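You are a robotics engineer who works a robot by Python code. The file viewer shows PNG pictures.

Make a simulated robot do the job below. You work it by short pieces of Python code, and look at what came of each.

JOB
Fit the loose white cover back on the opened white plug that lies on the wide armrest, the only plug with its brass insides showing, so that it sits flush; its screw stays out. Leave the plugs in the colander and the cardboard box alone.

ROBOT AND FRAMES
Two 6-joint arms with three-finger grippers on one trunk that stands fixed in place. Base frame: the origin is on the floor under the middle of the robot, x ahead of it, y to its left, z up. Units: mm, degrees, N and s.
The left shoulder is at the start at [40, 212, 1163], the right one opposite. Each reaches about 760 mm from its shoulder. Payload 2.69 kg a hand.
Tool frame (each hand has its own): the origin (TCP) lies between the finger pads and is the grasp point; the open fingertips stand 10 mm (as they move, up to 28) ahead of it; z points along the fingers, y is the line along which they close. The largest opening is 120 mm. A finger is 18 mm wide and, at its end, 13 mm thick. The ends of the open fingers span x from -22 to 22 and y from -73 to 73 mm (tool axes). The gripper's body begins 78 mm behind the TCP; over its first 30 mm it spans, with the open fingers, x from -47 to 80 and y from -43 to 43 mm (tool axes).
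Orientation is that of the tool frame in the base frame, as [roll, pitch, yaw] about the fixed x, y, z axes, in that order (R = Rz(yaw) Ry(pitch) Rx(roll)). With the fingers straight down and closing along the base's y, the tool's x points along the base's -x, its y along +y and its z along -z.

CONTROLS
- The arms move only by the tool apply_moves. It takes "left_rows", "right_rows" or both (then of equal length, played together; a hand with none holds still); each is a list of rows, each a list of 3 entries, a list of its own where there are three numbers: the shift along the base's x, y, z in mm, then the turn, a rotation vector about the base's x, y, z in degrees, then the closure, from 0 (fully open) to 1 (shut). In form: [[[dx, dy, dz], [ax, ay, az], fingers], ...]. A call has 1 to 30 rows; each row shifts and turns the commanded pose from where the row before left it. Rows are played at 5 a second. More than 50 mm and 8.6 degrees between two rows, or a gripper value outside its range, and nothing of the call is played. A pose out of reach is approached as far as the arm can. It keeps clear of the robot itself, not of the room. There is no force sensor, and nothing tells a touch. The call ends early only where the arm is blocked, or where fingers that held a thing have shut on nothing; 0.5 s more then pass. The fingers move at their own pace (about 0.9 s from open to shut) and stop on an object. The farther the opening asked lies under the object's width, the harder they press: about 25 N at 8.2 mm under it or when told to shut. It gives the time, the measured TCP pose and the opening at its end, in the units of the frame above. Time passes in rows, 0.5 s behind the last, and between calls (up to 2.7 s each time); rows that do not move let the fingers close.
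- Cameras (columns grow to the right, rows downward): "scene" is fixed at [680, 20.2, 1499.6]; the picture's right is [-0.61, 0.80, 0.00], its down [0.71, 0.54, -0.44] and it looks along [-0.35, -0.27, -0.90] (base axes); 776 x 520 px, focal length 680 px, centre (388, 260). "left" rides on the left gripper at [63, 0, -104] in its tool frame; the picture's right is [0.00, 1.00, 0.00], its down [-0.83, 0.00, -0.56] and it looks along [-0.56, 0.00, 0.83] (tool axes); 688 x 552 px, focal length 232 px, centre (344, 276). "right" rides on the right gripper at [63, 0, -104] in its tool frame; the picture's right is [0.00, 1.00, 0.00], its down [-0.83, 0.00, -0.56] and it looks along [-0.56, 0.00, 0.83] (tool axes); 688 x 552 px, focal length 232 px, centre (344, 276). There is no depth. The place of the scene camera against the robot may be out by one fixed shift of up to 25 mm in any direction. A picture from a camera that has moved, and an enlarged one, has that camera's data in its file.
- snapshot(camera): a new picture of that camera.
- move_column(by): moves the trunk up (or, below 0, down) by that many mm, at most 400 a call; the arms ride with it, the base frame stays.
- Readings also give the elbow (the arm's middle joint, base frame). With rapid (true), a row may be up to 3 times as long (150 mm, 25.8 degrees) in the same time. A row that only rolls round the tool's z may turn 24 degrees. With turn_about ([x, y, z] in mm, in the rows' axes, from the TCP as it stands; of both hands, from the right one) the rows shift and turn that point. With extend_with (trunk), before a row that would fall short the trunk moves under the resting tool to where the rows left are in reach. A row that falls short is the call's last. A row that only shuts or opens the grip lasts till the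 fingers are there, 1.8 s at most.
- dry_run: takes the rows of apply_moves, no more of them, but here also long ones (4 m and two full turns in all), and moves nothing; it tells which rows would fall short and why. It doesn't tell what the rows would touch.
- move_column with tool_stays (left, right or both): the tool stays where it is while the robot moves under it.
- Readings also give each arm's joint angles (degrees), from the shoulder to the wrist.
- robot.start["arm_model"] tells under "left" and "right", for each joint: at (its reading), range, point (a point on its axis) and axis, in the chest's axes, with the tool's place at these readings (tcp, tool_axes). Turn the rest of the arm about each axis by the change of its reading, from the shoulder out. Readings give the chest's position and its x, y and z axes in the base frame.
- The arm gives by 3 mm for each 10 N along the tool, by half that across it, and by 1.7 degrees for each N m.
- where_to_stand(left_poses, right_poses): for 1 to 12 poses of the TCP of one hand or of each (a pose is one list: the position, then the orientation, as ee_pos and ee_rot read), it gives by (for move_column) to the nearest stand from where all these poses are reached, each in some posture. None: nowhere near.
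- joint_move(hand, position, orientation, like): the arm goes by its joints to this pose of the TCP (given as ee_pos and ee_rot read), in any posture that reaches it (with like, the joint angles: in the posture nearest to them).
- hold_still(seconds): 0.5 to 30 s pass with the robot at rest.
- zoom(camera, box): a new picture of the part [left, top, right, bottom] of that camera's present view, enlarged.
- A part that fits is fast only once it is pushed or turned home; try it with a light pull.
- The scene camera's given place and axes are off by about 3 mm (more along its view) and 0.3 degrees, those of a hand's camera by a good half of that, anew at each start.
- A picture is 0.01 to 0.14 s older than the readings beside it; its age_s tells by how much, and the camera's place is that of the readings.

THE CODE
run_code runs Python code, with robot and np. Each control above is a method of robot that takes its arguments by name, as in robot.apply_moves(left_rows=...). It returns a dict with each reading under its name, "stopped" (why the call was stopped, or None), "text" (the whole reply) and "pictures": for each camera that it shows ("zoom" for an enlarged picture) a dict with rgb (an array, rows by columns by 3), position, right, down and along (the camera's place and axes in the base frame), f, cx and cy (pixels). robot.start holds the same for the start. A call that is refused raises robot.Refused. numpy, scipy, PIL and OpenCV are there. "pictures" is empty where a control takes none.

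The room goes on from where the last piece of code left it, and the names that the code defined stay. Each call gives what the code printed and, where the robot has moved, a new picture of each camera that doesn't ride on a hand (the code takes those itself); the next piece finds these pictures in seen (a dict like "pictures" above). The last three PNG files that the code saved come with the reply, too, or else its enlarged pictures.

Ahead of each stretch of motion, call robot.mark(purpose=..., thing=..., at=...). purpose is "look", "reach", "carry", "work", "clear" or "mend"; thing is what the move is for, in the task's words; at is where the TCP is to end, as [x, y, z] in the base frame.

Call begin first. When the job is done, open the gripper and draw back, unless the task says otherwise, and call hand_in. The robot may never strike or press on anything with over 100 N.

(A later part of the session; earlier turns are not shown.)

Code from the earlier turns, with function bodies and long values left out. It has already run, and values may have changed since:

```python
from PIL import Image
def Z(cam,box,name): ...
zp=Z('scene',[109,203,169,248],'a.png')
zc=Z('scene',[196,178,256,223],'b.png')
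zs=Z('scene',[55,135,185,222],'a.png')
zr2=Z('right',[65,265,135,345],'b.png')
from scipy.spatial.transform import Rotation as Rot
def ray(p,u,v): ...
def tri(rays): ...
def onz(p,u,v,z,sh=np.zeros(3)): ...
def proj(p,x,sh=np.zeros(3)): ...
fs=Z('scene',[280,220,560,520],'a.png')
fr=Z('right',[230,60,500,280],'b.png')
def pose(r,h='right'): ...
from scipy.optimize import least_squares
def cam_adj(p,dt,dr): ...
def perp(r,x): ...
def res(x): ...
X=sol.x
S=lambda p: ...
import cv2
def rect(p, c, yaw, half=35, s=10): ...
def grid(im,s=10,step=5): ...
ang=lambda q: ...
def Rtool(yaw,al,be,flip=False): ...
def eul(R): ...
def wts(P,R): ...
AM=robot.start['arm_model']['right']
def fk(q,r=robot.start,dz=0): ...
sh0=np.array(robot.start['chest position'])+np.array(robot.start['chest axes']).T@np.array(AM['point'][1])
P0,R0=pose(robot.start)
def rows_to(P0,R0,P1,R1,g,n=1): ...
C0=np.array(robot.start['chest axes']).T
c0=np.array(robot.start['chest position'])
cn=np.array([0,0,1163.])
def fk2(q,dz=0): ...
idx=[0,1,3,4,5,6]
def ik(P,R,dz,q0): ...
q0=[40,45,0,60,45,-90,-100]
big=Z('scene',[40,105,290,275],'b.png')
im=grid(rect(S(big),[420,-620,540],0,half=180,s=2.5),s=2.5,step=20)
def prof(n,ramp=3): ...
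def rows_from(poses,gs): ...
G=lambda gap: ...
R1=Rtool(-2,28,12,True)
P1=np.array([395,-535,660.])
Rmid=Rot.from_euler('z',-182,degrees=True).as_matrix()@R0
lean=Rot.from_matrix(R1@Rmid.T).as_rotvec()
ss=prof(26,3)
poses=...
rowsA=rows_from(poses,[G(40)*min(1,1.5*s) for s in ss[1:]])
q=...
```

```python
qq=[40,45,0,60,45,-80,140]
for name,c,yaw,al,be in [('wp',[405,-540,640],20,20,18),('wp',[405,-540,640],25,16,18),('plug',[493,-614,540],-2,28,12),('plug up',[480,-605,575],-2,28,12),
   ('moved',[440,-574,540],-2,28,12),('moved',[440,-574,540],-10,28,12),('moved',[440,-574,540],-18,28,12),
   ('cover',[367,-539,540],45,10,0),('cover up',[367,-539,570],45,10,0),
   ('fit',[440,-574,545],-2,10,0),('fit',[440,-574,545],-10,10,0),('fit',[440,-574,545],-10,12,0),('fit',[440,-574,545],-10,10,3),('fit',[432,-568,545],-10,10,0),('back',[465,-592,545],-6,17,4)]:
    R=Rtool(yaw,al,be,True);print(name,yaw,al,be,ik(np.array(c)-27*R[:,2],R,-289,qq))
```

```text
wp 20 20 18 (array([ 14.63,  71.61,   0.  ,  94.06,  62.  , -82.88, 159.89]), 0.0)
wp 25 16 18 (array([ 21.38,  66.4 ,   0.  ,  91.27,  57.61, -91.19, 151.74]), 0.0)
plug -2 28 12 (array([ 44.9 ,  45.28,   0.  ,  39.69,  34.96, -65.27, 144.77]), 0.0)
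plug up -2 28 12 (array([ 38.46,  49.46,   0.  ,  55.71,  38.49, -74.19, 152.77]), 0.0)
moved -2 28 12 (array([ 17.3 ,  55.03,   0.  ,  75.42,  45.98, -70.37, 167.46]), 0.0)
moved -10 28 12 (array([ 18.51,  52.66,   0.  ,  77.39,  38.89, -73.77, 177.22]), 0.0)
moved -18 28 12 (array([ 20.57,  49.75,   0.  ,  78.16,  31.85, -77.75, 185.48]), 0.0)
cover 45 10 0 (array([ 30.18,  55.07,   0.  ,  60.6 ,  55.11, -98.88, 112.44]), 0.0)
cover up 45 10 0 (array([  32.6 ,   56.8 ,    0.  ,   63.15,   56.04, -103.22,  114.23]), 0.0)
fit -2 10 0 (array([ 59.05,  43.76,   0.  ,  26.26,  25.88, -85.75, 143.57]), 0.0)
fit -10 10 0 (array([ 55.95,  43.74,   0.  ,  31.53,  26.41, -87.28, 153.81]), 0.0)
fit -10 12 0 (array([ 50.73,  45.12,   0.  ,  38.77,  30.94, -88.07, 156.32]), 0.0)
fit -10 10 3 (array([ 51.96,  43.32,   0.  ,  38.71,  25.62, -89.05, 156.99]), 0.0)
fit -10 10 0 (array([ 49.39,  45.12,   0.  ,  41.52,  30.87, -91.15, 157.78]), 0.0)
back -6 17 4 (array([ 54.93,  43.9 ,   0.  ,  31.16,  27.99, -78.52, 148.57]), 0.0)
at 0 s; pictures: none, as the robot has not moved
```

```python
R1=Rtool(22,18,18,True);P1=np.array([395,-535,665.])
Rmid=Rot.from_euler('z',-158,degrees=True).as_matrix()@R0
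lean=Rot.from_matrix(R1@Rmid.T).as_rotvec()
ss=prof(23,3)
poses=[(P0+(P1-P0)*s,Rot.from_rotvec(lean*s).as_matrix()@Rot.from_euler('z',-158*s,degrees=True).as_matrix()@R0) for s in ss]
rowsA=rows_from(poses,[G(40)*min(1,1.5*s) for s in ss[1:]])
print(max(np.linalg.norm(r[1]) for r in rowsA))
for dz in (0,-100,-200,-289):
    print(dz,ik(*poses[-1],dz,qq))
d=robot.dry_run(right_rows=rowsA)['text'];print(d)
if d.startswith('every'):
    robot.mark(purpose='reach',thing='opened white plug',at=[395,-535,665])
    r=robot.apply_moves(right_rows=rowsA);print(r['text'])
    s1=robot.snapshot(camera='right')['pictures']['right'];Image.fromarray(s1['rgb']).save('a.png');r1=r
```

```text
7.884425695359913
0 (array([ 18.5 ,  36.6 ,   0.  ,  44.86,  38.55, -47.75, 127.57]), 0.0)
-100 (array([  9.93,  48.1 ,   0.  ,  73.88,  42.33, -65.59, 144.19]), 0.0)
-200 (array([ 10.41,  60.65,   0.  ,  87.88,  51.78, -77.02, 153.44]), 0.0)
-289 (array([ 18.81,  68.3 ,   0.  ,  92.77,  59.14, -88.05, 156.17]), 0.0)
every row is in reach
t: 5.7
left_ee_pos: [350.8, 211.4, 742.3]
left_ee_rot: [179.9, 0.2, 180.0]
left_finger_gap: 120.0
left_joint angles: [15.0, 0.0, 0.0, 96.8, 0.0, -113.1, 0.0]
left_elbow: [142.9, 213.6, 886.5]
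right_ee_pos: [395.0, -535.0, 661.0]
right_ee_rot: [161.2, -17.5, 27.8]
right_finger_gap: 39.6
right_joint angles: [18.9, 36.4, 0.0, 43.5, 39.3, -46.6, 126.4]
right_elbow: [141.8, -386.1, 950.8]
right joints allow a turn about the tool's z of: [40.0, -300.0]
trunk travel left (down, up): [-289.0, 208.0]
chest position: [-29.8, -0.9, 1166.8]
chest axes: [[0.9997, 0.0, 0.0252], [0.0, 1.0, 0.0002], [-0.0252, -0.0002, 0.9997]]
at 6 s; pictures: scene, a.png
```

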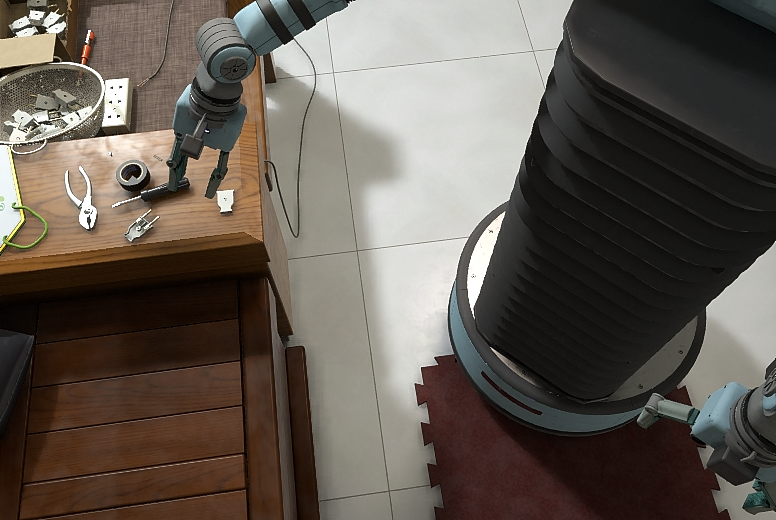

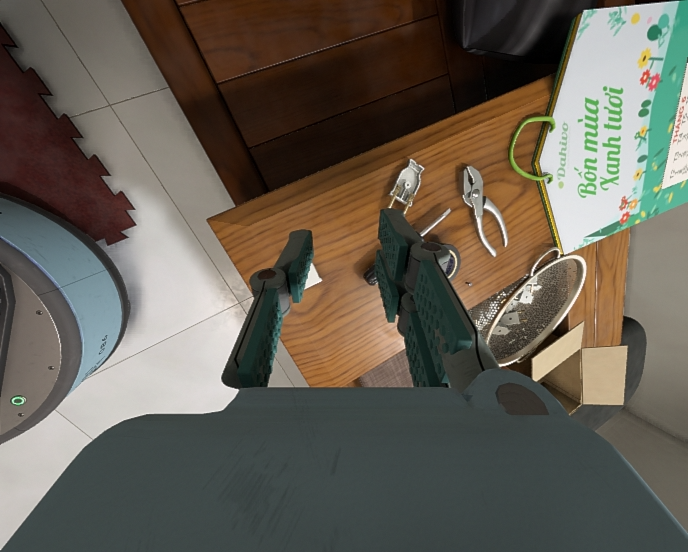

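```python
h1=Z('right',[370,145,480,235],'a.png')
g3=Z('scene',[150,140,250,207],'b.png')
h1f=Z('right',[250,190,450,350],'c.png')
h1s=robot.zoom(camera='right',box=[420,220,530,310])['pictures']['zoom']
h1t=robot.zoom(camera='right',box=[60,60,170,150])['pictures']['zoom']
```

```text
a.png (552, 688, 3) {'position': array([ 406.8, -490.3,  774.3]), 'right': array([ 0.36, -0.88,  0.31]), 'down': array([-0.92, -0.29,  0.25]), 'along': array([-0.13, -0.38, -0.92]), 'f': 1422.3, 'cx': -152.8, 'cy': 803.5, 'age_s': 0.018}
b.png (520, 776, 3) {'position': array([ 680. ,   20.2, 1499.6]), 'right': array([-0.61,  0.8 ,  0.  ]), 'down': array([ 0.71,  0.54, -0.44]), 'along': array([-0.35, -0.27, -0.9 ]), 'f': 5274.4, 'cx': 1846.9, 'cy': 931.2, 'age_s': 0.033}
c.png (552, 688, 3) {'position': array([ 406.8, -490.3,  774.3]), 'right': array([ 0.36, -0.88,  0.31]), 'down': array([-0.92, -0.29,  0.25]), 'along': array([-0.13, -0.38, -0.92]), 'f': 797.7, 'cx': 323.4, 'cy': 296.6, 'age_s': 0.018}
at 6 s; pictures: a.png, b.png, c.png
```

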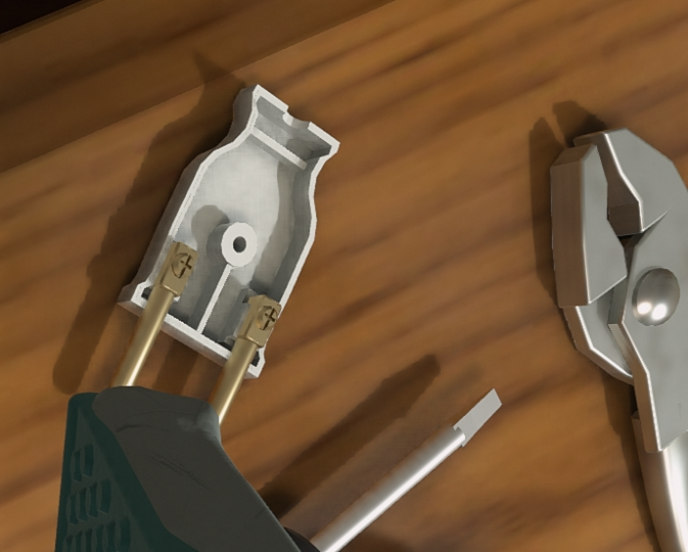

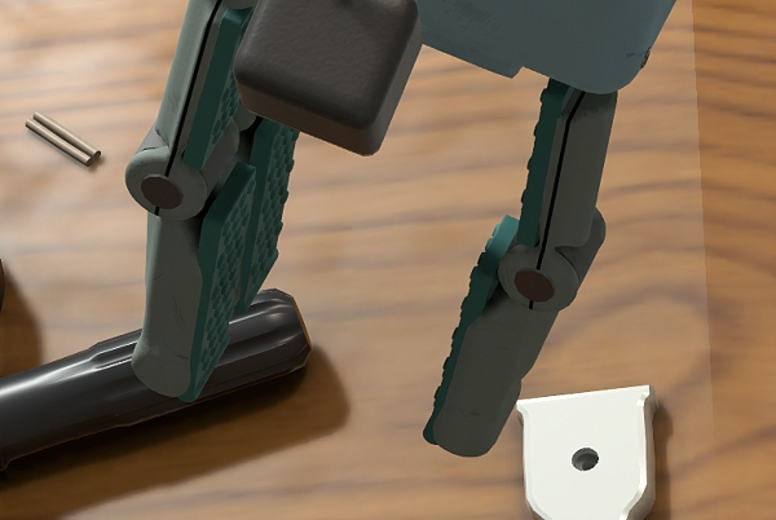

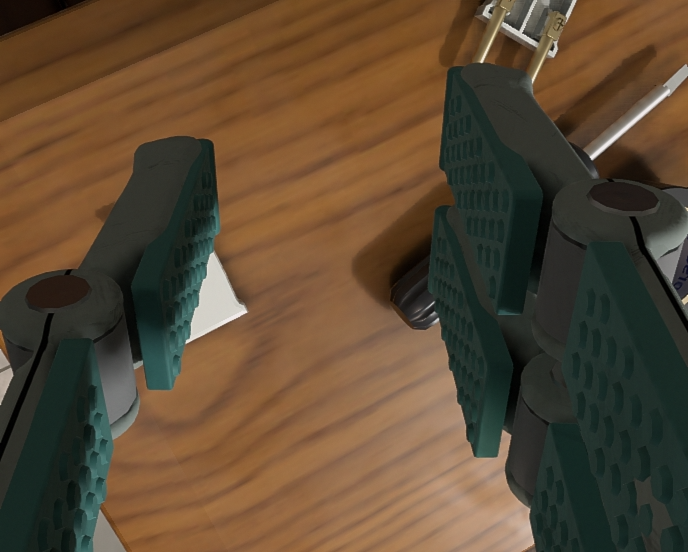

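```python
Pm,Rm=pose(r1)
def toolray(p,u,v,P,R):
    o,d=ray(p,u,v);return R.T@(o-P),R.T@d
for uv,x,y in [((213,140),9,-19.8),((219,228),-9,-19.8),((448,68),22,19.8),((440,166),4,19.8),((435,208),-4,19.8),((429,280),-22,19.8)]:
    o,d=toolray(h1f,*uv,Pm,Rm);print(uv,o+d*(y-o[1])/d[1],o+d*(x-o[0])/d[0])
for t in [(9,-19.8,28),(22,19.8,28),(4,19.8,28),(-22,19.8,28)]:
    print(t,proj(S(g3),Pm+Rm@np.array(t)))
for a,b in [((408,150),(259,377)),((547,266),(130,302)),((204,365),(339,145)),((301,449),(257,85)),((380,291),(239,244)),((79,40),(498,397))]:
    print(tri([ray(S(zp),*a),ray(h1,*b)]))
Image.fromarray(h1s['rgb']).save('a.png');Image.fromarray(h1t['rgb']).save('b.png')
```

```text
(213, 140) [  7.25 -19.8   31.5 ] [  9.   -19.2   27.29]
(219, 228) [-10.27 -19.8   30.42] [ -9.   -19.47  28.12]
(448, 68) [23.99 19.8  20.69] [22.   20.81 26.91]
(440, 166) [ 7.64 19.8  19.66] [ 4.   21.11 27.69]
(435, 208) [-0.91 19.8  20.87] [-4.   20.77 26.85]
(429, 280) [-15.48  19.8   20.18] [-22.    21.46  30.42]
(9, -19.8, 28) [429.38 424.21]
(22, 19.8, 28) [205.08 388.77]
(4, 19.8, 28) [239.53 329.05]
(-22, 19.8, 28) [287.83 245.32]
(array([ 471.03, -630.91,  540.21]), [array([ 0.13, -0.88,  0.57]), array([-0.13,  0.88, -0.57])])
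(array([ 472.36, -601.83,  539.64]), [array([ 0.21, -0.61,  0.35]), array([-0.21,  0.61, -0.35])])
(array([ 512.28, -627.68,  540.79]), [array([ 0.11, -0.85,  0.55]), array([-0.11,  0.85, -0.55])])
(array([ 513.42, -607.85,  540.66]), [array([ 0.27, -1.18,  0.72]), array([-0.27,  1.18, -0.72])])
(array([ 489.39, -616.8 ,  540.71]), [array([ 0.15, -0.7 ,  0.43]), array([-0.15,  0.7 , -0.43])])
(array([ 487.09, -678.35,  544.33]), [array([-0.19, -1.09,  0.83]), array([ 0.19,  1.09, -0.83])])
at 6 s; pictures: a.png, b.png
```

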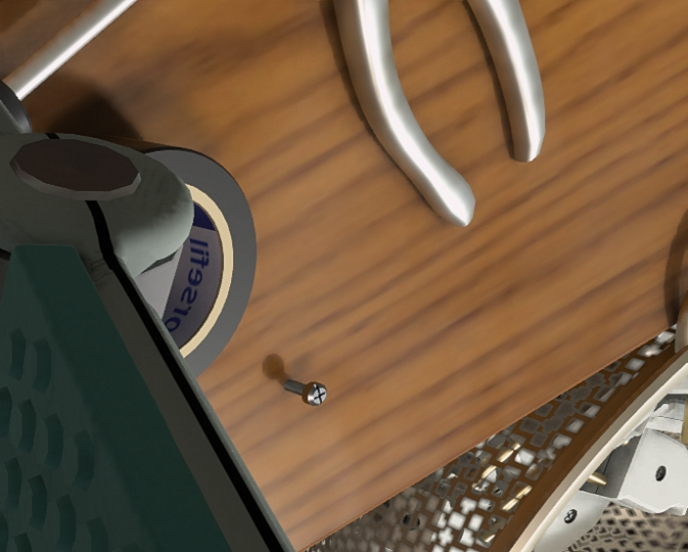

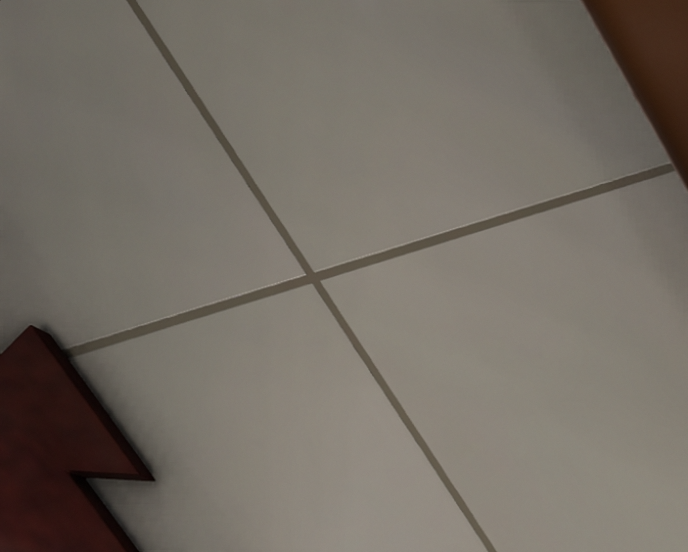

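```python
robot.mark(purpose='reach',thing='opened white plug',at=[395,-535,661])
r=robot.move_column(by=-289,tool_stays='right');print(r['text'])
Pm,Rm=pose(r)
print(fk2(r['right_joint angles'],-289)[0])
TZ=28
def tipP(c,R): return np.array(c,float)-TZ*R[:,2]
for name,c,yaw,al,be in [('plug',[496,-617,540],-2,28,12),('plug',[496,-617,540],-2,26,11),('plug',[496,-617,540],-2,24,10),('plug',[496,-617,540],-2,20,8),('fit',[440,-574,545],-2,10,0),('fit',[440,-574,545],-2,6,0)]:
    R=Rtool(yaw,al,be,True);P=tipP(c,R)
    print(name,al,be,ik(P,R,-289,qq),robot.dry_run(right_rows=rows_to(Pm,Rm,P,R,G(40),10))['text'])
```

```text
t: 10.5
left_ee_pos: [352.1, 212.4, 454.3]
left_ee_rot: [179.9, 0.2, 180.0]
left_finger_gap: 120.0
left_joint angles: [13.8, 0.1, 0.0, 98.8, 0.1, -113.8, 0.0]
left_elbow: [135.4, 212.3, 595.3]
right_ee_pos: [394.6, -535.3, 661.1]
right_ee_rot: [161.0, -17.9, 28.3]
right_finger_gap: 39.6
right_joint angles: [16.7, 69.6, 0.0, 92.9, 60.7, -85.1, 156.4]
right_elbow: [95.9, -486.8, 782.8]
trunk travel left (down, up): [0.0, 497.0]
chest position: [-21.5, 0.8, 879.2]
chest axes: [[0.9997, 0.0, 0.0252], [0.0, 1.0, 0.0003], [-0.0252, -0.0003, 0.9997]]
[ 395.32 -535.32  661.86]
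plug 28 12 (array([ 47.22,  44.9 ,   0.  ,  36.36,  34.16, -64.28, 143.06]), 0.0) every row is in reach
plug 26 11 (array([ 53.22,  43.83,   0.  ,  28.47,  30.93, -64.1 , 140.37]), 0.0) every row is in reach
plug 24 10 (array([ 64.28,  42.53,   0.  ,  12.02,  25.38, -59.37, 135.27]), 1.2) every row is in reach
plug 20 8 (array([ 65.66,  42.11,   0.  ,  12.02,  22.37, -63.13, 137.51]), 13.7) right hand would fall short: row 10 (row 10: the arm is stretched; short by 4.0 mm and 1.0 degrees; no clear posture reaches the last pose from here; it does with the tool turned by [-10.0, -11.0, -2.0] degrees about the base axes; with extend_with the robot looks for a place from which the rows are in reach)
fit 10 0 (array([ 58.86,  43.84,   0.  ,  26.77,  26.02, -86.08, 143.73]), 0.0) every row is in reach
fit 6 0 (array([ 68.89,  41.74,   0.  ,  12.02,  16.7 , -81.77, 141.  ]), 6.6) every row is in reach
at 10 s; pictures: scene
```

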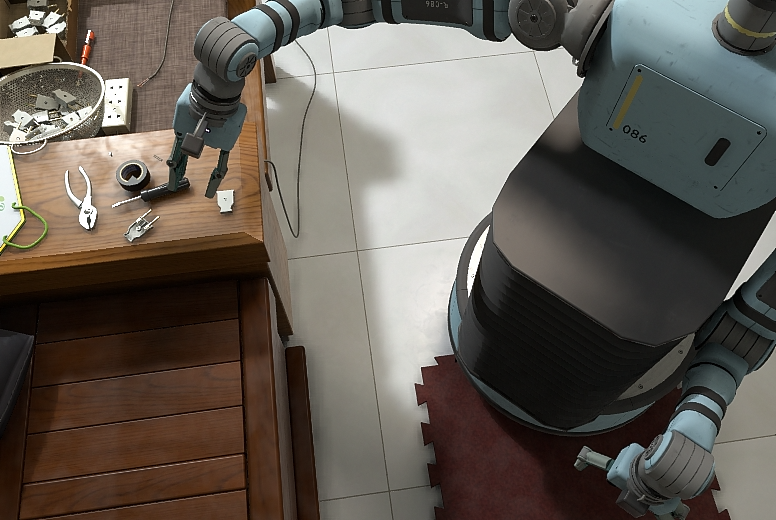

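```python
from scipy.spatial.transform import Slerp
def path(Pa,Ra,Pb,Rb,n,ramp=2):
    rv=Rot.from_matrix(Rb@Ra.T).as_rotvec()
    return [(Pa+(Pb-Pa)*s,Rot.from_rotvec(rv*s).as_matrix()@Ra) for s in prof(n,ramp)]
def brief(r):
    P,R=pose(r);print('t',r['t'],'stop',r['stopped'],'P',P,'rot',r['right_ee_rot'],'gap',r['right_finger_gap'],'q',r['right_joint angles'],'tip',P+TZ*R[:,2],'trunk',r['trunk travel left (down, up)'])
Rg=Rtool(-2,26.5,11.5,True)
Ph=tipP([498.5,-616.5,541],Rg)-30*Rg[:,2]
rows=rows_from(path(Pm,Rm,Ph,Rg,9),[G(40)]*9)
d=robot.dry_run(right_rows=rows)['text'];print(d)
if d.startswith('every'):
    robot.mark(purpose='reach',thing='opened white plug',at=[float(v) for v in Ph])
    r=robot.apply_moves(right_rows=rows);brief(r);print(Ph,eul(Rg));r2=r
    s2=robot.snapshot(camera='right')['pictures']['right'];Image.fromarray(s2['rgb']).save('a.png')
    h2=Z('right',[274,190,414,302],'b.png')
    g4=Z('scene',[95,180,195,247],'c.png')
```

```text
every row is in reach
t 12.9 stop None P [ 474.6 -604.2  592.3] rot [167.0, -25.6, 3.6] gap 39.6 q [44.5, 47.1, 0.0, 47.2, 34.5, -73.6, 148.6] tip [ 486.76 -609.75  567.7 ] trunk [0.0, 497.0]
[ 473.   -605.25  591.86] [167.19219538051036, -25.927931014072925, 3.676621272924133]
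b.png (552, 688, 3) {'position': array([ 486.1, -579.7,  711. ]), 'right': array([-0.03, -0.98,  0.2 ]), 'down': array([-0.99,  0.06,  0.13]), 'along': array([-0.14, -0.2 , -0.97]), 'f': 1139.6, 'cx': 344.0, 'cy': 423.4, 'age_s': 0.016}
c.png (520, 776, 3) {'position': array([ 680. ,   20.2, 1499.6]), 'right': array([-0.61,  0.8 ,  0.  ]), 'down': array([ 0.71,  0.54, -0.44]), 'along': array([-0.35, -0.27, -0.9 ]), 'f': 5274.4, 'cx': 2273.7, 'cy': 620.8, 'age_s': 0.032}
at 13 s; pictures: scene, a.png, b.png, c.png
```

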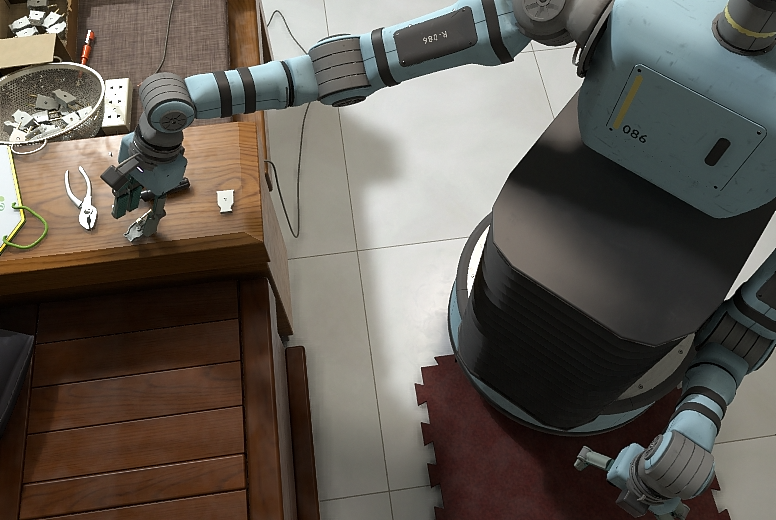

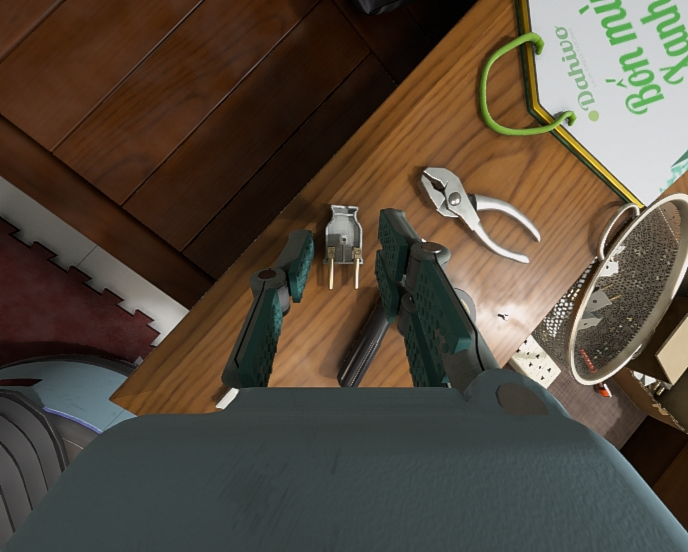

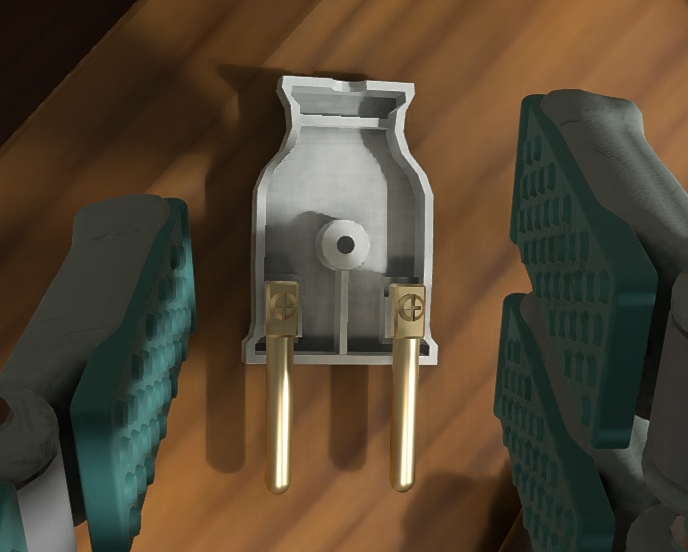

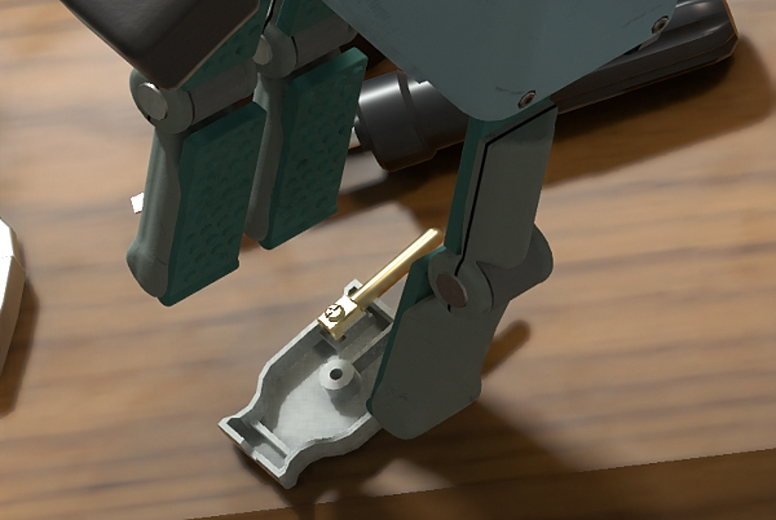

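```python
h2s=Z('right',[455,228,570,330],'a.png')
g4f=Z('scene',[105,190,165,230],'b.png')
h2c=Z('right',[195,365,265,425],'c.png')
```

```text
a.png (552, 688, 3) {'position': array([ 486.1, -579.7,  711. ]), 'right': array([-0.03, -0.98,  0.2 ]), 'down': array([-0.99,  0.06,  0.13]), 'along': array([-0.14, -0.2 , -0.97]), 'f': 1255.0, 'cx': -567.9, 'cy': 259.8, 'age_s': 0.016}
b.png (520, 776, 3) {'position': array([ 680. ,   20.2, 1499.6]), 'right': array([-0.61,  0.8 ,  0.  ]), 'down': array([ 0.71,  0.54, -0.44]), 'along': array([-0.35, -0.27, -0.9 ]), 'f': 8790.6, 'cx': 3660.1, 'cy': 906.7, 'age_s': 0.032}
c.png (552, 688, 3) {'position': array([ 486.1, -579.7,  711. ]), 'right': array([-0.03, -0.98,  0.2 ]), 'down': array([-0.99,  0.06,  0.13]), 'along': array([-0.14, -0.2 , -0.97]), 'f': 2133.5, 'cx': 1392.8, 'cy': -818.8, 'age_s': 0.016}
at 13 s; pictures: a.png, b.png, c.png
```

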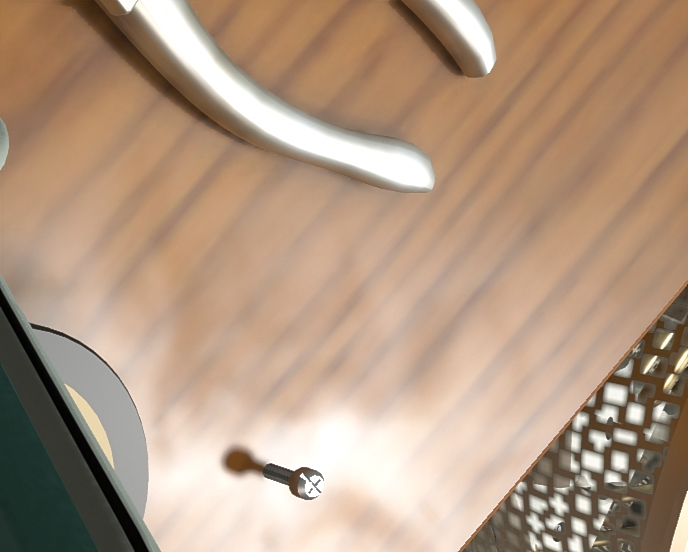

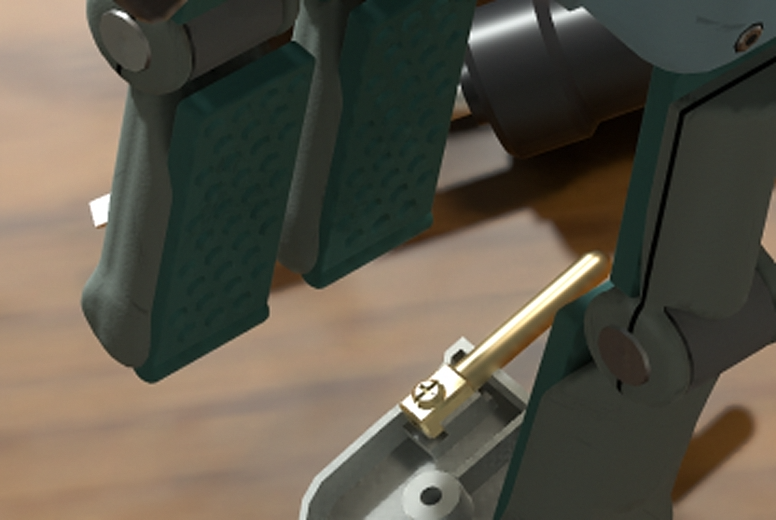

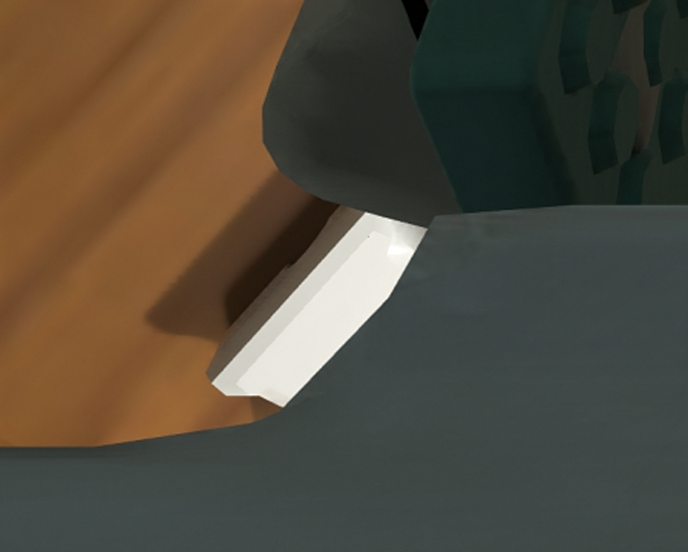

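```python
POSES={0:pose(robot.start),1:pose(r1),2:pose(r2)}
# (name, picture, pose index or None for scene, u, v, sigma_px)
OBS=[('pA',zp,None,408,150,2),('pB',zp,None,547,266,2),('pC',zp,None,204,365,2),('pD',zp,None,301,449,2),('pH',zp,None,380.5,291.5,1),
('pA',h1,1,259,378,1.5),('pB',h1,1,130,302,1.5),('pC',h1,1,339,145,1.5),('pD',h1,1,257,85,1.5),('pH',h1,1,239.5,244.5,1),
('pA',h2,2,437,365,1.5),('pB',h2,2,246,363,1.5),('pC',h2,2,414,83,1.5),('pD',h2,2,283,76,1.5),('pH',h2,2,345.5,245,1),
('scr',zs,None,330,110,1.5),('scr',zr2,0,166,316,2),('scr',h1s,1,318,394,1.5),('scr',h2s,2,312,486,1.5),
('pl1',zs,None,151,187,3),('pl1',zr2,0,199,441,3),('pl1',h1s,1,467,223,4),('pl1',h2s,2,432,183,5),
('cB',zc,None,477,134,2),('cB',h2c,2,212,382,6),
('f1',fs,None,279,53,1),('f1',fr,0,126,109,1),('f2',fs,None,334,470,1),('f2',fr,0,423,437,1),('f2',h1t,1,313,277,2)]
OBS=[o for o in OBS if o[0]!='cB']
# tool-fixed points: (name, picture, pose idx, scene?, u, v, sigma)
TP={'d22':(22,20.3,28),'d4':(4,20.3,28),'dm4':(-4,20.3,28),'dm22':(-22,20.3,28),'s9':(9,-20.3,28),'sm9':(-9,-20.3,28)}
TOBS=[('d22',g4f,2,True,152,384,3),('d4',g4f,2,True,271,317,3),('dm4',g4f,2,True,319,290,3),('dm22',g4f,2,True,435,226,3),
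('d22',g3,1,True,193,403,3),
('d22',h2,2,False,522,95,2),('d4',h2,2,False,509,240,3),('dm4',h2,2,False,503,294,2),('dm22',h2,2,False,494,415,4),('s9',h2,2,False,187,199,2),('sm9',h2,2,False,197,331,3)]
CT=np.array([63,0,-104.])
def hand_adj(p,R,x,extra=np.zeros(6)):
    return cam_adj(p,R@x[6:9]+extra[:3],R@x[9:12]+extra[3:])
def bundle():
    names=sorted({o[0] for o in OBS});pk=sorted(POSES)
    init=[tri([ray(S(o[1]) if o[2] is None else o[1],o[3],o[4]) for o in OBS if o[0]==n])[0] for n in names]
    def res(x,verbose=False):
        E={k:x[12+6*i:18+6*i] for i,k in enumerate(pk)};b=12+6*len(pk)
        W={n:x[b+3*i:b+3*i+3] for i,n in enumerate(names)}
        r=[x[0:3]/15,x[3:6]/.3,x[6:9]/1.5,x[9:12]/.2]
        for k in pk: r+=[E[k][:3]/.3,E[k][3:]/.08]
        for n,p,k,u,v,sg in OBS:
            c=cam_adj(p,x[0:3],x[3:6]) if k is None else hand_adj(p,POSES[k][1],x,E[k])
            r.append((proj(c,W[n])-[u,v])/sg)
            if verbose and np.abs(r[-1]).max()>1.5: print(n,k,r[-1])
        for n,p,k,sc,u,v,sg in TOBS:
            P,R=POSES[k];w=P+R@np.array(TP[n])
            if sc: c=cam_adj(p,x[0:3],x[3:6]);cp=P+R@CT;w=cp+E[k][:3]+Rot.from_rotvec(np.radians(E[k][3:])).apply(w-cp)
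            else: c=hand_adj(p,R,x)
            r.append((proj(c,w)-[u,v])/sg)
            if verbose and np.abs(r[-1]).max()>1.5: print(n,k,sc,r[-1])
        r.append(np.array([W['f1'][2],W['f2'][2]])/.5)
        return np.concatenate(r) if not verbose else (W,E)
    s=least_squares(res,np.r_[X[:6],np.zeros(6+6*len(pk)),np.concatenate(init)])
    W,E=res(s.x,True);print('cost',s.cost,s.x[:12]);
    sd=np.sqrt(np.diag(np.linalg.inv(s.jac.T@s.jac)));print('sd',sd[:12])
    for i,n in enumerate(names): print(n,W[n],sd[12+6*len(pk)+3*i:][:3])
    print(E)
    return s.x[:12],W
XB,W=bundle()
```

```text
pD None [-1.99 -0.64]
d22 1 True [ 1.51 -0.8 ]
cost 14.514281497259947 [-15.94   3.56   2.15   0.05  -0.14   0.05   1.59  -0.26  -0.01   0.05
  -0.01  -0.11]
sd [2.81 3.26 2.31 0.13 0.11 0.15 0.33 0.24 0.55 0.08 0.09 0.11]
f1 [ 104.97 -500.04    0.01] [1.3  1.46 0.5 ]
f2 [509.   -93.64  -0.11] [1.47 1.2  0.49]
pA [ 471.21 -627.5   546.37] [0.35 0.49 0.8 ]
pB [ 472.63 -598.63  546.  ] [0.33 0.41 0.72]
pC [ 512.31 -624.94  545.85] [0.39 0.48 0.75]
pD [ 513.35 -605.53  545.58] [0.38 0.44 0.71]
pH [ 489.42 -613.91  546.29] [0.33 0.4  0.6 ]
pl1 [ 465.43 -781.23  543.38] [0.71 1.54 1.33]
scr [ 418.09 -756.31  548.56] [0.58 0.97 0.92]
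{0: array([ 0.05,  0.02, -0.07,  0.03, -0.02,  0.01]), 1: array([ 0.2 ,  0.03,  0.08,  0.  , -0.01,  0.03]), 2: array([-0.24, -0.05,  0.01,  0.01,  0.04, -0.01])}
at 13 s; pictures: none, as the robot has not moved
```

```python
S=lambda p:cam_adj(p,XB[0:3],XB[3:6])
H=lambda p,R:hand_adj(p,R,XB)
def hp(im,s=4):
    g=np.log(im[...,:2].astype('f4').mean(2)+5);return cv2.GaussianBlur(g,(0,0),.35*s)-cv2.GaussianBlur(g,(0,0),2*s)
def sweep(a,b,c,half=10,zs_=np.arange(530,548,.25)):
    sc=[]
    for z in zs_:
        A=hp(rect(a,[c[0],c[1],z],0,half+5,4))[20:-20,20:-20];B=hp(rect(b,[c[0],c[1],z],0,half+5,4))[20:-20,20:-20]
        sc.append(np.corrcoef(A.ravel(),B.ravel())[0,1])
    i=np.nanargmax(sc);return zs_[i],round(sc[i],2)
h2w=robot.zoom(camera='right',box=[330,100,530,260])['pictures']['zoom']
gw=robot.zoom(camera='scene',box=[20,160,170,260])['pictures']['zoom']
for c in [(525,-650),(570,-690),(565,-735),(545,-765),(580,-720)]:
    print(c,sweep(S(gw),H(h2w,POSES[2][1]),c))
for c in [(495,-645),(520,-648),(478,-580)]:
    print(c,sweep(S(zp),H(h1,POSES[1][1]),c,8))
for c in [(445,-770),(440,-790)]:
    print(c,sweep(S(zs),H(h2s,POSES[2][1]),c,8),sweep(H(h1s,POSES[1][1]),H(h2s,POSES[2][1]),c,8))
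```

```text
(525, -650) (np.float64(539.75), np.float64(0.88))
(570, -690) (np.float64(539.5), np.float64(0.99))
(565, -735) (np.float64(540.25), np.float64(0.84))
(545, -765) (np.float64(538.75), np.float64(0.92))
(580, -720) (np.float64(540.0), np.float64(0.95))
(495, -645) (np.float64(539.0), np.float64(0.97))
(520, -648) (np.float64(536.0), np.float64(0.16))
(478, -580) (np.float64(539.25), np.float64(0.2))
(445, -770) (np.float64(538.25), np.float64(0.99)) (np.float64(538.25), np.float64(0.92))
(440, -790) (np.float64(538.75), np.float64(0.98)) (np.float64(538.0), np.float64(0.89))
at 13 s; pictures: 162_zoom.png, 163_zoom.png
```

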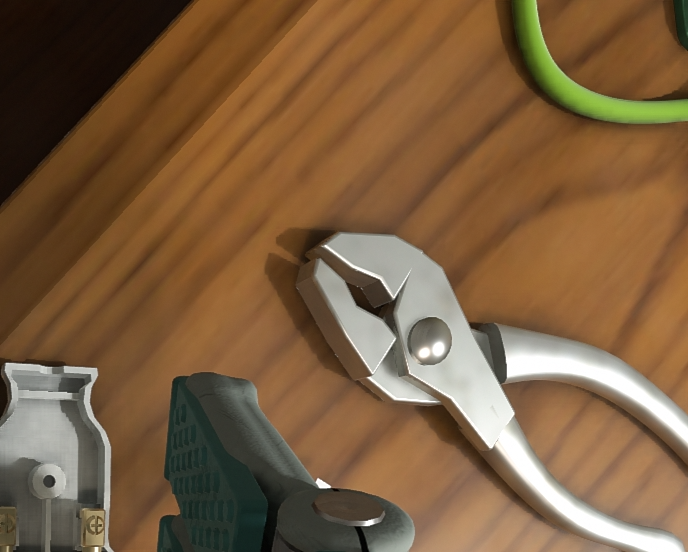

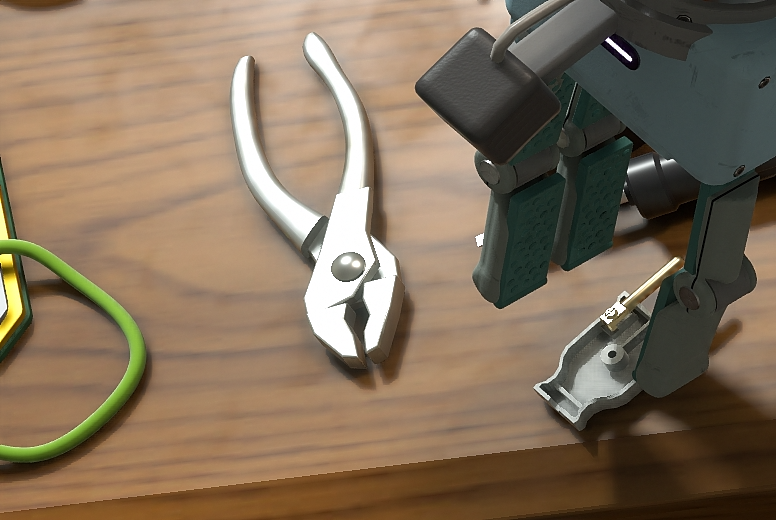

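```python
ZT=539.2
def obj(c,yaw,l,w,h):
    a=np.radians(yaw);return np.array([c[0]+l*np.cos(a)-w*np.sin(a),c[1]+l*np.sin(a)+w*np.cos(a),ZT+h])
PLUG0=(492.4,-614.15)
def go(Pb,Rb,gap,n,ramp=2,extra=[]):
    global r
    Pa,Ra=pose(r)
    rows=rows_from(path(Pa,Ra,Pb,Rb,n,ramp),[G(gap)]*n)+extra
    d=robot.dry_run(right_rows=rows)['text']
    if not d.startswith('every'): print('NOT MOVED',d);return
    r=robot.apply_moves(right_rows=rows);brief(r);P,R=pose(r)
    print('err tip',(P+TZ*R[:,2])-(Pb+TZ*Rb[:,2]),'rot',Rot.from_matrix(R@Rb.T).as_rotvec(degrees=True))
L=lambda P:[round(float(v),1) for v in P]
Rg=Rtool(-3,26.5,11.5,True);Pg=tipP(obj(PLUG0,-3,6.5,1,8.5),Rg)
print(ik(Pg,Rg,-289,qq))
robot.mark(purpose='reach',thing='opened white plug',at=L(Pg))
go(Pg,Rg,36.5,6);r3=r
h3=Z('right',[274,190,414,302],'b.png')
g5=Z('scene',[104,200,174,247],'c.png')
```

```text
(array([ 50.51,  43.9 ,   0.  ,  34.69,  30.63, -66.52, 144.54]), 0.0)
t 14.2 stop None P [ 487.1 -606.3  573.5] rot [167.6, -26.3, 2.3] gap 36.7 q [49.8, 44.2, 0.0, 35.7, 31.5, -66.8, 145.1] tip [ 499.45 -611.82  548.98] trunk [0.0, 497.0]
err tip [0.5  1.67 1.28] rot [ 0.38 -0.36 -0.2 ]
b.png (552, 688, 3) {'position': array([ 496.6, -583.6,  692.7]), 'right': array([-0.05, -0.98,  0.2 ]), 'down': array([-0.99,  0.08,  0.12]), 'along': array([-0.13, -0.19, -0.97]), 'f': 1139.6, 'cx': 344.0, 'cy': 423.4, 'age_s': 0.03}
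c.png (520, 776, 3) {'position': array([ 680. ,   20.2, 1499.6]), 'right': array([-0.61,  0.8 ,  0.  ]), 'down': array([ 0.71,  0.54, -0.44]), 'along': array([-0.35, -0.27, -0.9 ]), 'f': 7519.9, 'cx': 3142.9, 'cy': 663.8, 'age_s': 0.045}
at 14 s; pictures: scene, b.png, c.png
```

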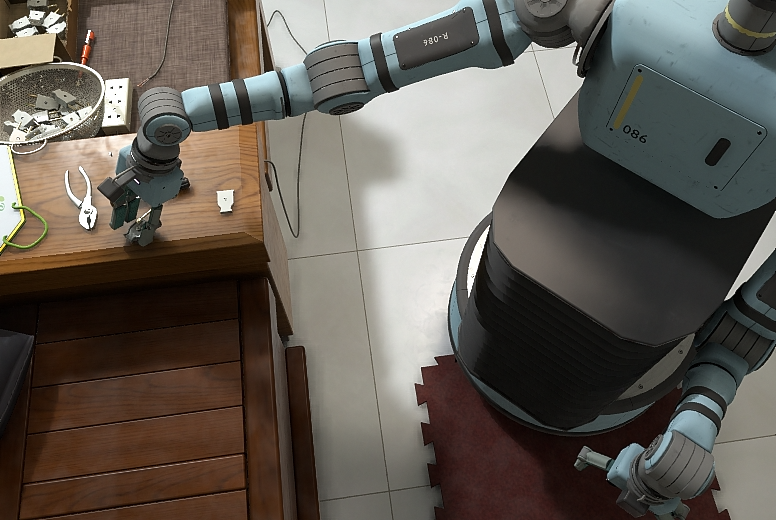

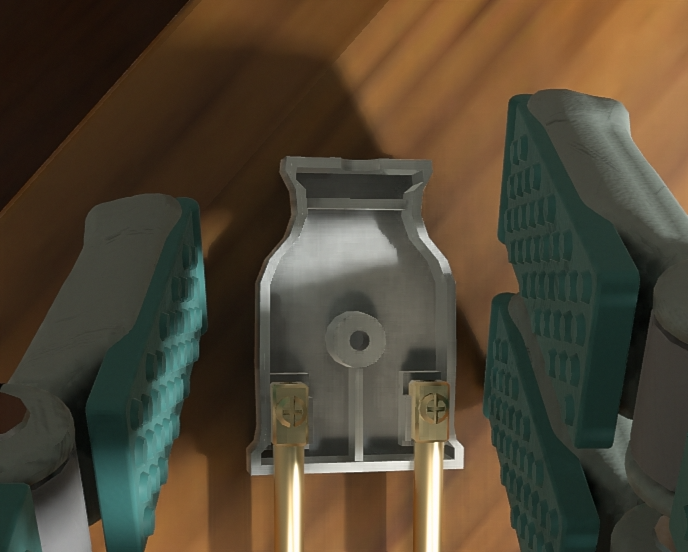

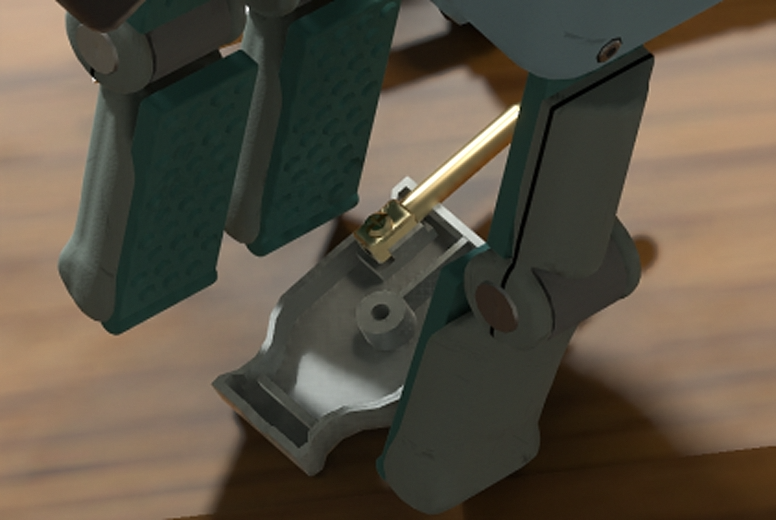

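```python
robot.mark(purpose='reach',thing='opened white plug',at=L(Pg))
r=robot.apply_moves(right_rows=[[[0,-1.0,-0.4],[0,0,0],G(32)],[[0,-0.5,-0.4],[0,0,0],G(28)],[[0,0,0],[0,0,0],G(23.5)]]);brief(r);r4=r
h4=Z('right',[274,190,414,302],'b.png')
g6=Z('scene',[104,200,174,247],'c.png')
```

```text
t 15.0 stop None P [ 486.2 -608.7  573.7] rot [167.5, -26.1, 2.2] gap 27.3 q [51.0, 44.0, 0.0, 33.8, 30.8, -66.2, 144.4] tip [ 498.45 -614.29  549.15] trunk [0.0, 497.0]
b.png (552, 688, 3) {'position': array([ 498.3, -585.7,  692.6]), 'right': array([-0.05, -0.98,  0.2 ]), 'down': array([-0.99,  0.08,  0.12]), 'along': array([-0.14, -0.19, -0.97]), 'f': 1139.6, 'cx': 344.0, 'cy': 423.4, 'age_s': 0.028}
c.png (520, 776, 3) {'position': array([ 680. ,   20.2, 1499.6]), 'right': array([-0.61,  0.8 ,  0.  ]), 'down': array([ 0.71,  0.54, -0.44]), 'along': array([-0.35, -0.27, -0.9 ]), 'f': 7519.9, 'cx': 3142.9, 'cy': 663.8, 'age_s': 0.043}
at 15 s; pictures: scene, b.png, c.png
```

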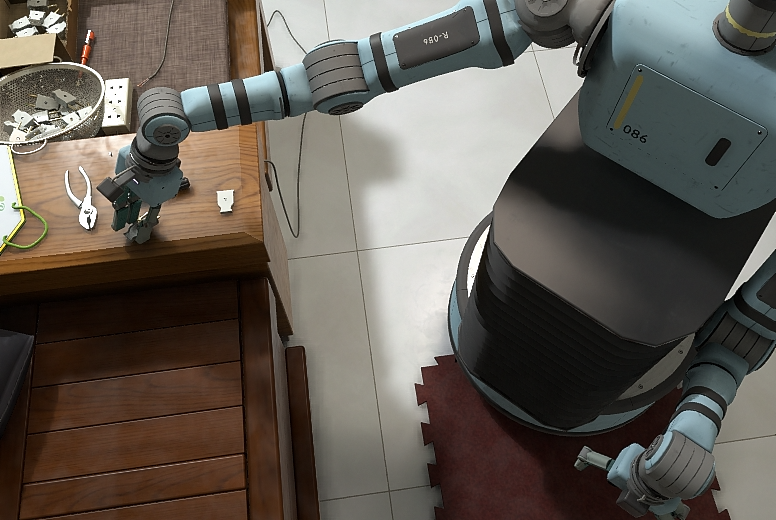

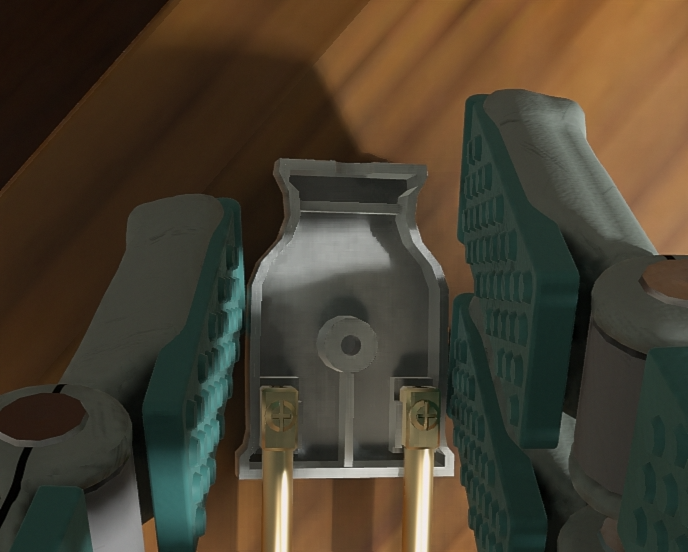

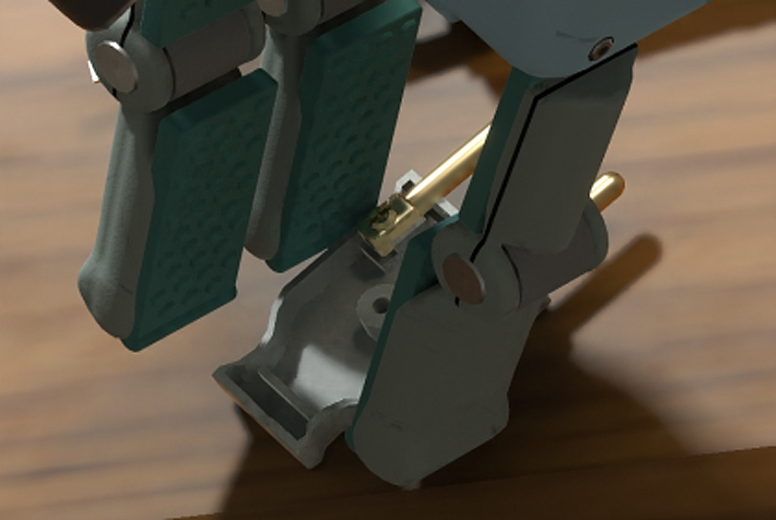

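```python
Pa,Ra=pose(r)
cov=np.array([onz(S(zc),*u,ZT+7) for u in [(279,157),(477,134),(321,393),(452,377),(381,244)]]);print(cov,cov[:4].mean(0),ang(cov))
D=np.array([439-492.4,-573+614.15,0])
ss=prof(9,3)
poses=[(Pa+D*s+[0,0,4*min(1,s/.08,(1-s)/.08)+.3*s],Ra) for s in ss]
rows=rows_from(poses,[G(23.5)]*9)
print(ik(*poses[-1],-289,qq))
d=robot.dry_run(right_rows=rows)['text'];print(d)
if d.startswith('every'):
    robot.mark(purpose='carry',thing='opened white plug',at=L(poses[-1][0]))
    r=robot.apply_moves(right_rows=rows);brief(r);r5=r;print(poses[-1][0])
    h5=Z('right',[274,190,414,302],'b.png')
    g7=Z('scene',[140,180,240,247],'c.png')
```

```text
[[ 363.33 -562.08  546.2 ]
 [ 343.38 -542.27  546.2 ]
 [ 388.   -530.4   546.2 ]
 [ 374.94 -517.56  546.2 ]
 [ 365.08 -540.54  546.2 ]] [ 367.42 -538.08  546.2 ] 45.08369319478093
(array([ 21.69,  53.67,   0.  ,  74.07,  43.86, -75.02, 167.71]), 0.0)
every row is in reach
t 17.2 stop None P [ 432.8 -569.6  573. ] rot [167.7, -26.1, 2.4] gap 27.3 q [21.9, 53.7, 0.0, 73.1, 44.3, -74.5, 166.7] tip [ 445.07 -575.06  548.43] trunk [0.0, 497.0]
[ 432.8  -567.55  574.  ]
b.png (552, 688, 3) {'position': array([ 444.9, -545.7,  692.8]), 'right': array([-0.05, -0.98,  0.2 ]), 'down': array([-0.99,  0.07,  0.12]), 'along': array([-0.13, -0.19, -0.97]), 'f': 1139.6, 'cx': 344.0, 'cy': 423.4, 'age_s': 0.022}
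c.png (520, 776, 3) {'position': array([ 680. ,   20.2, 1499.6]), 'right': array([-0.61,  0.8 ,  0.  ]), 'down': array([ 0.71,  0.54, -0.44]), 'along': array([-0.35, -0.27, -0.9 ]), 'f': 5274.4, 'cx': 1924.5, 'cy': 620.8, 'age_s': 0.037}
at 17 s; pictures: scene, b.png, c.png
```

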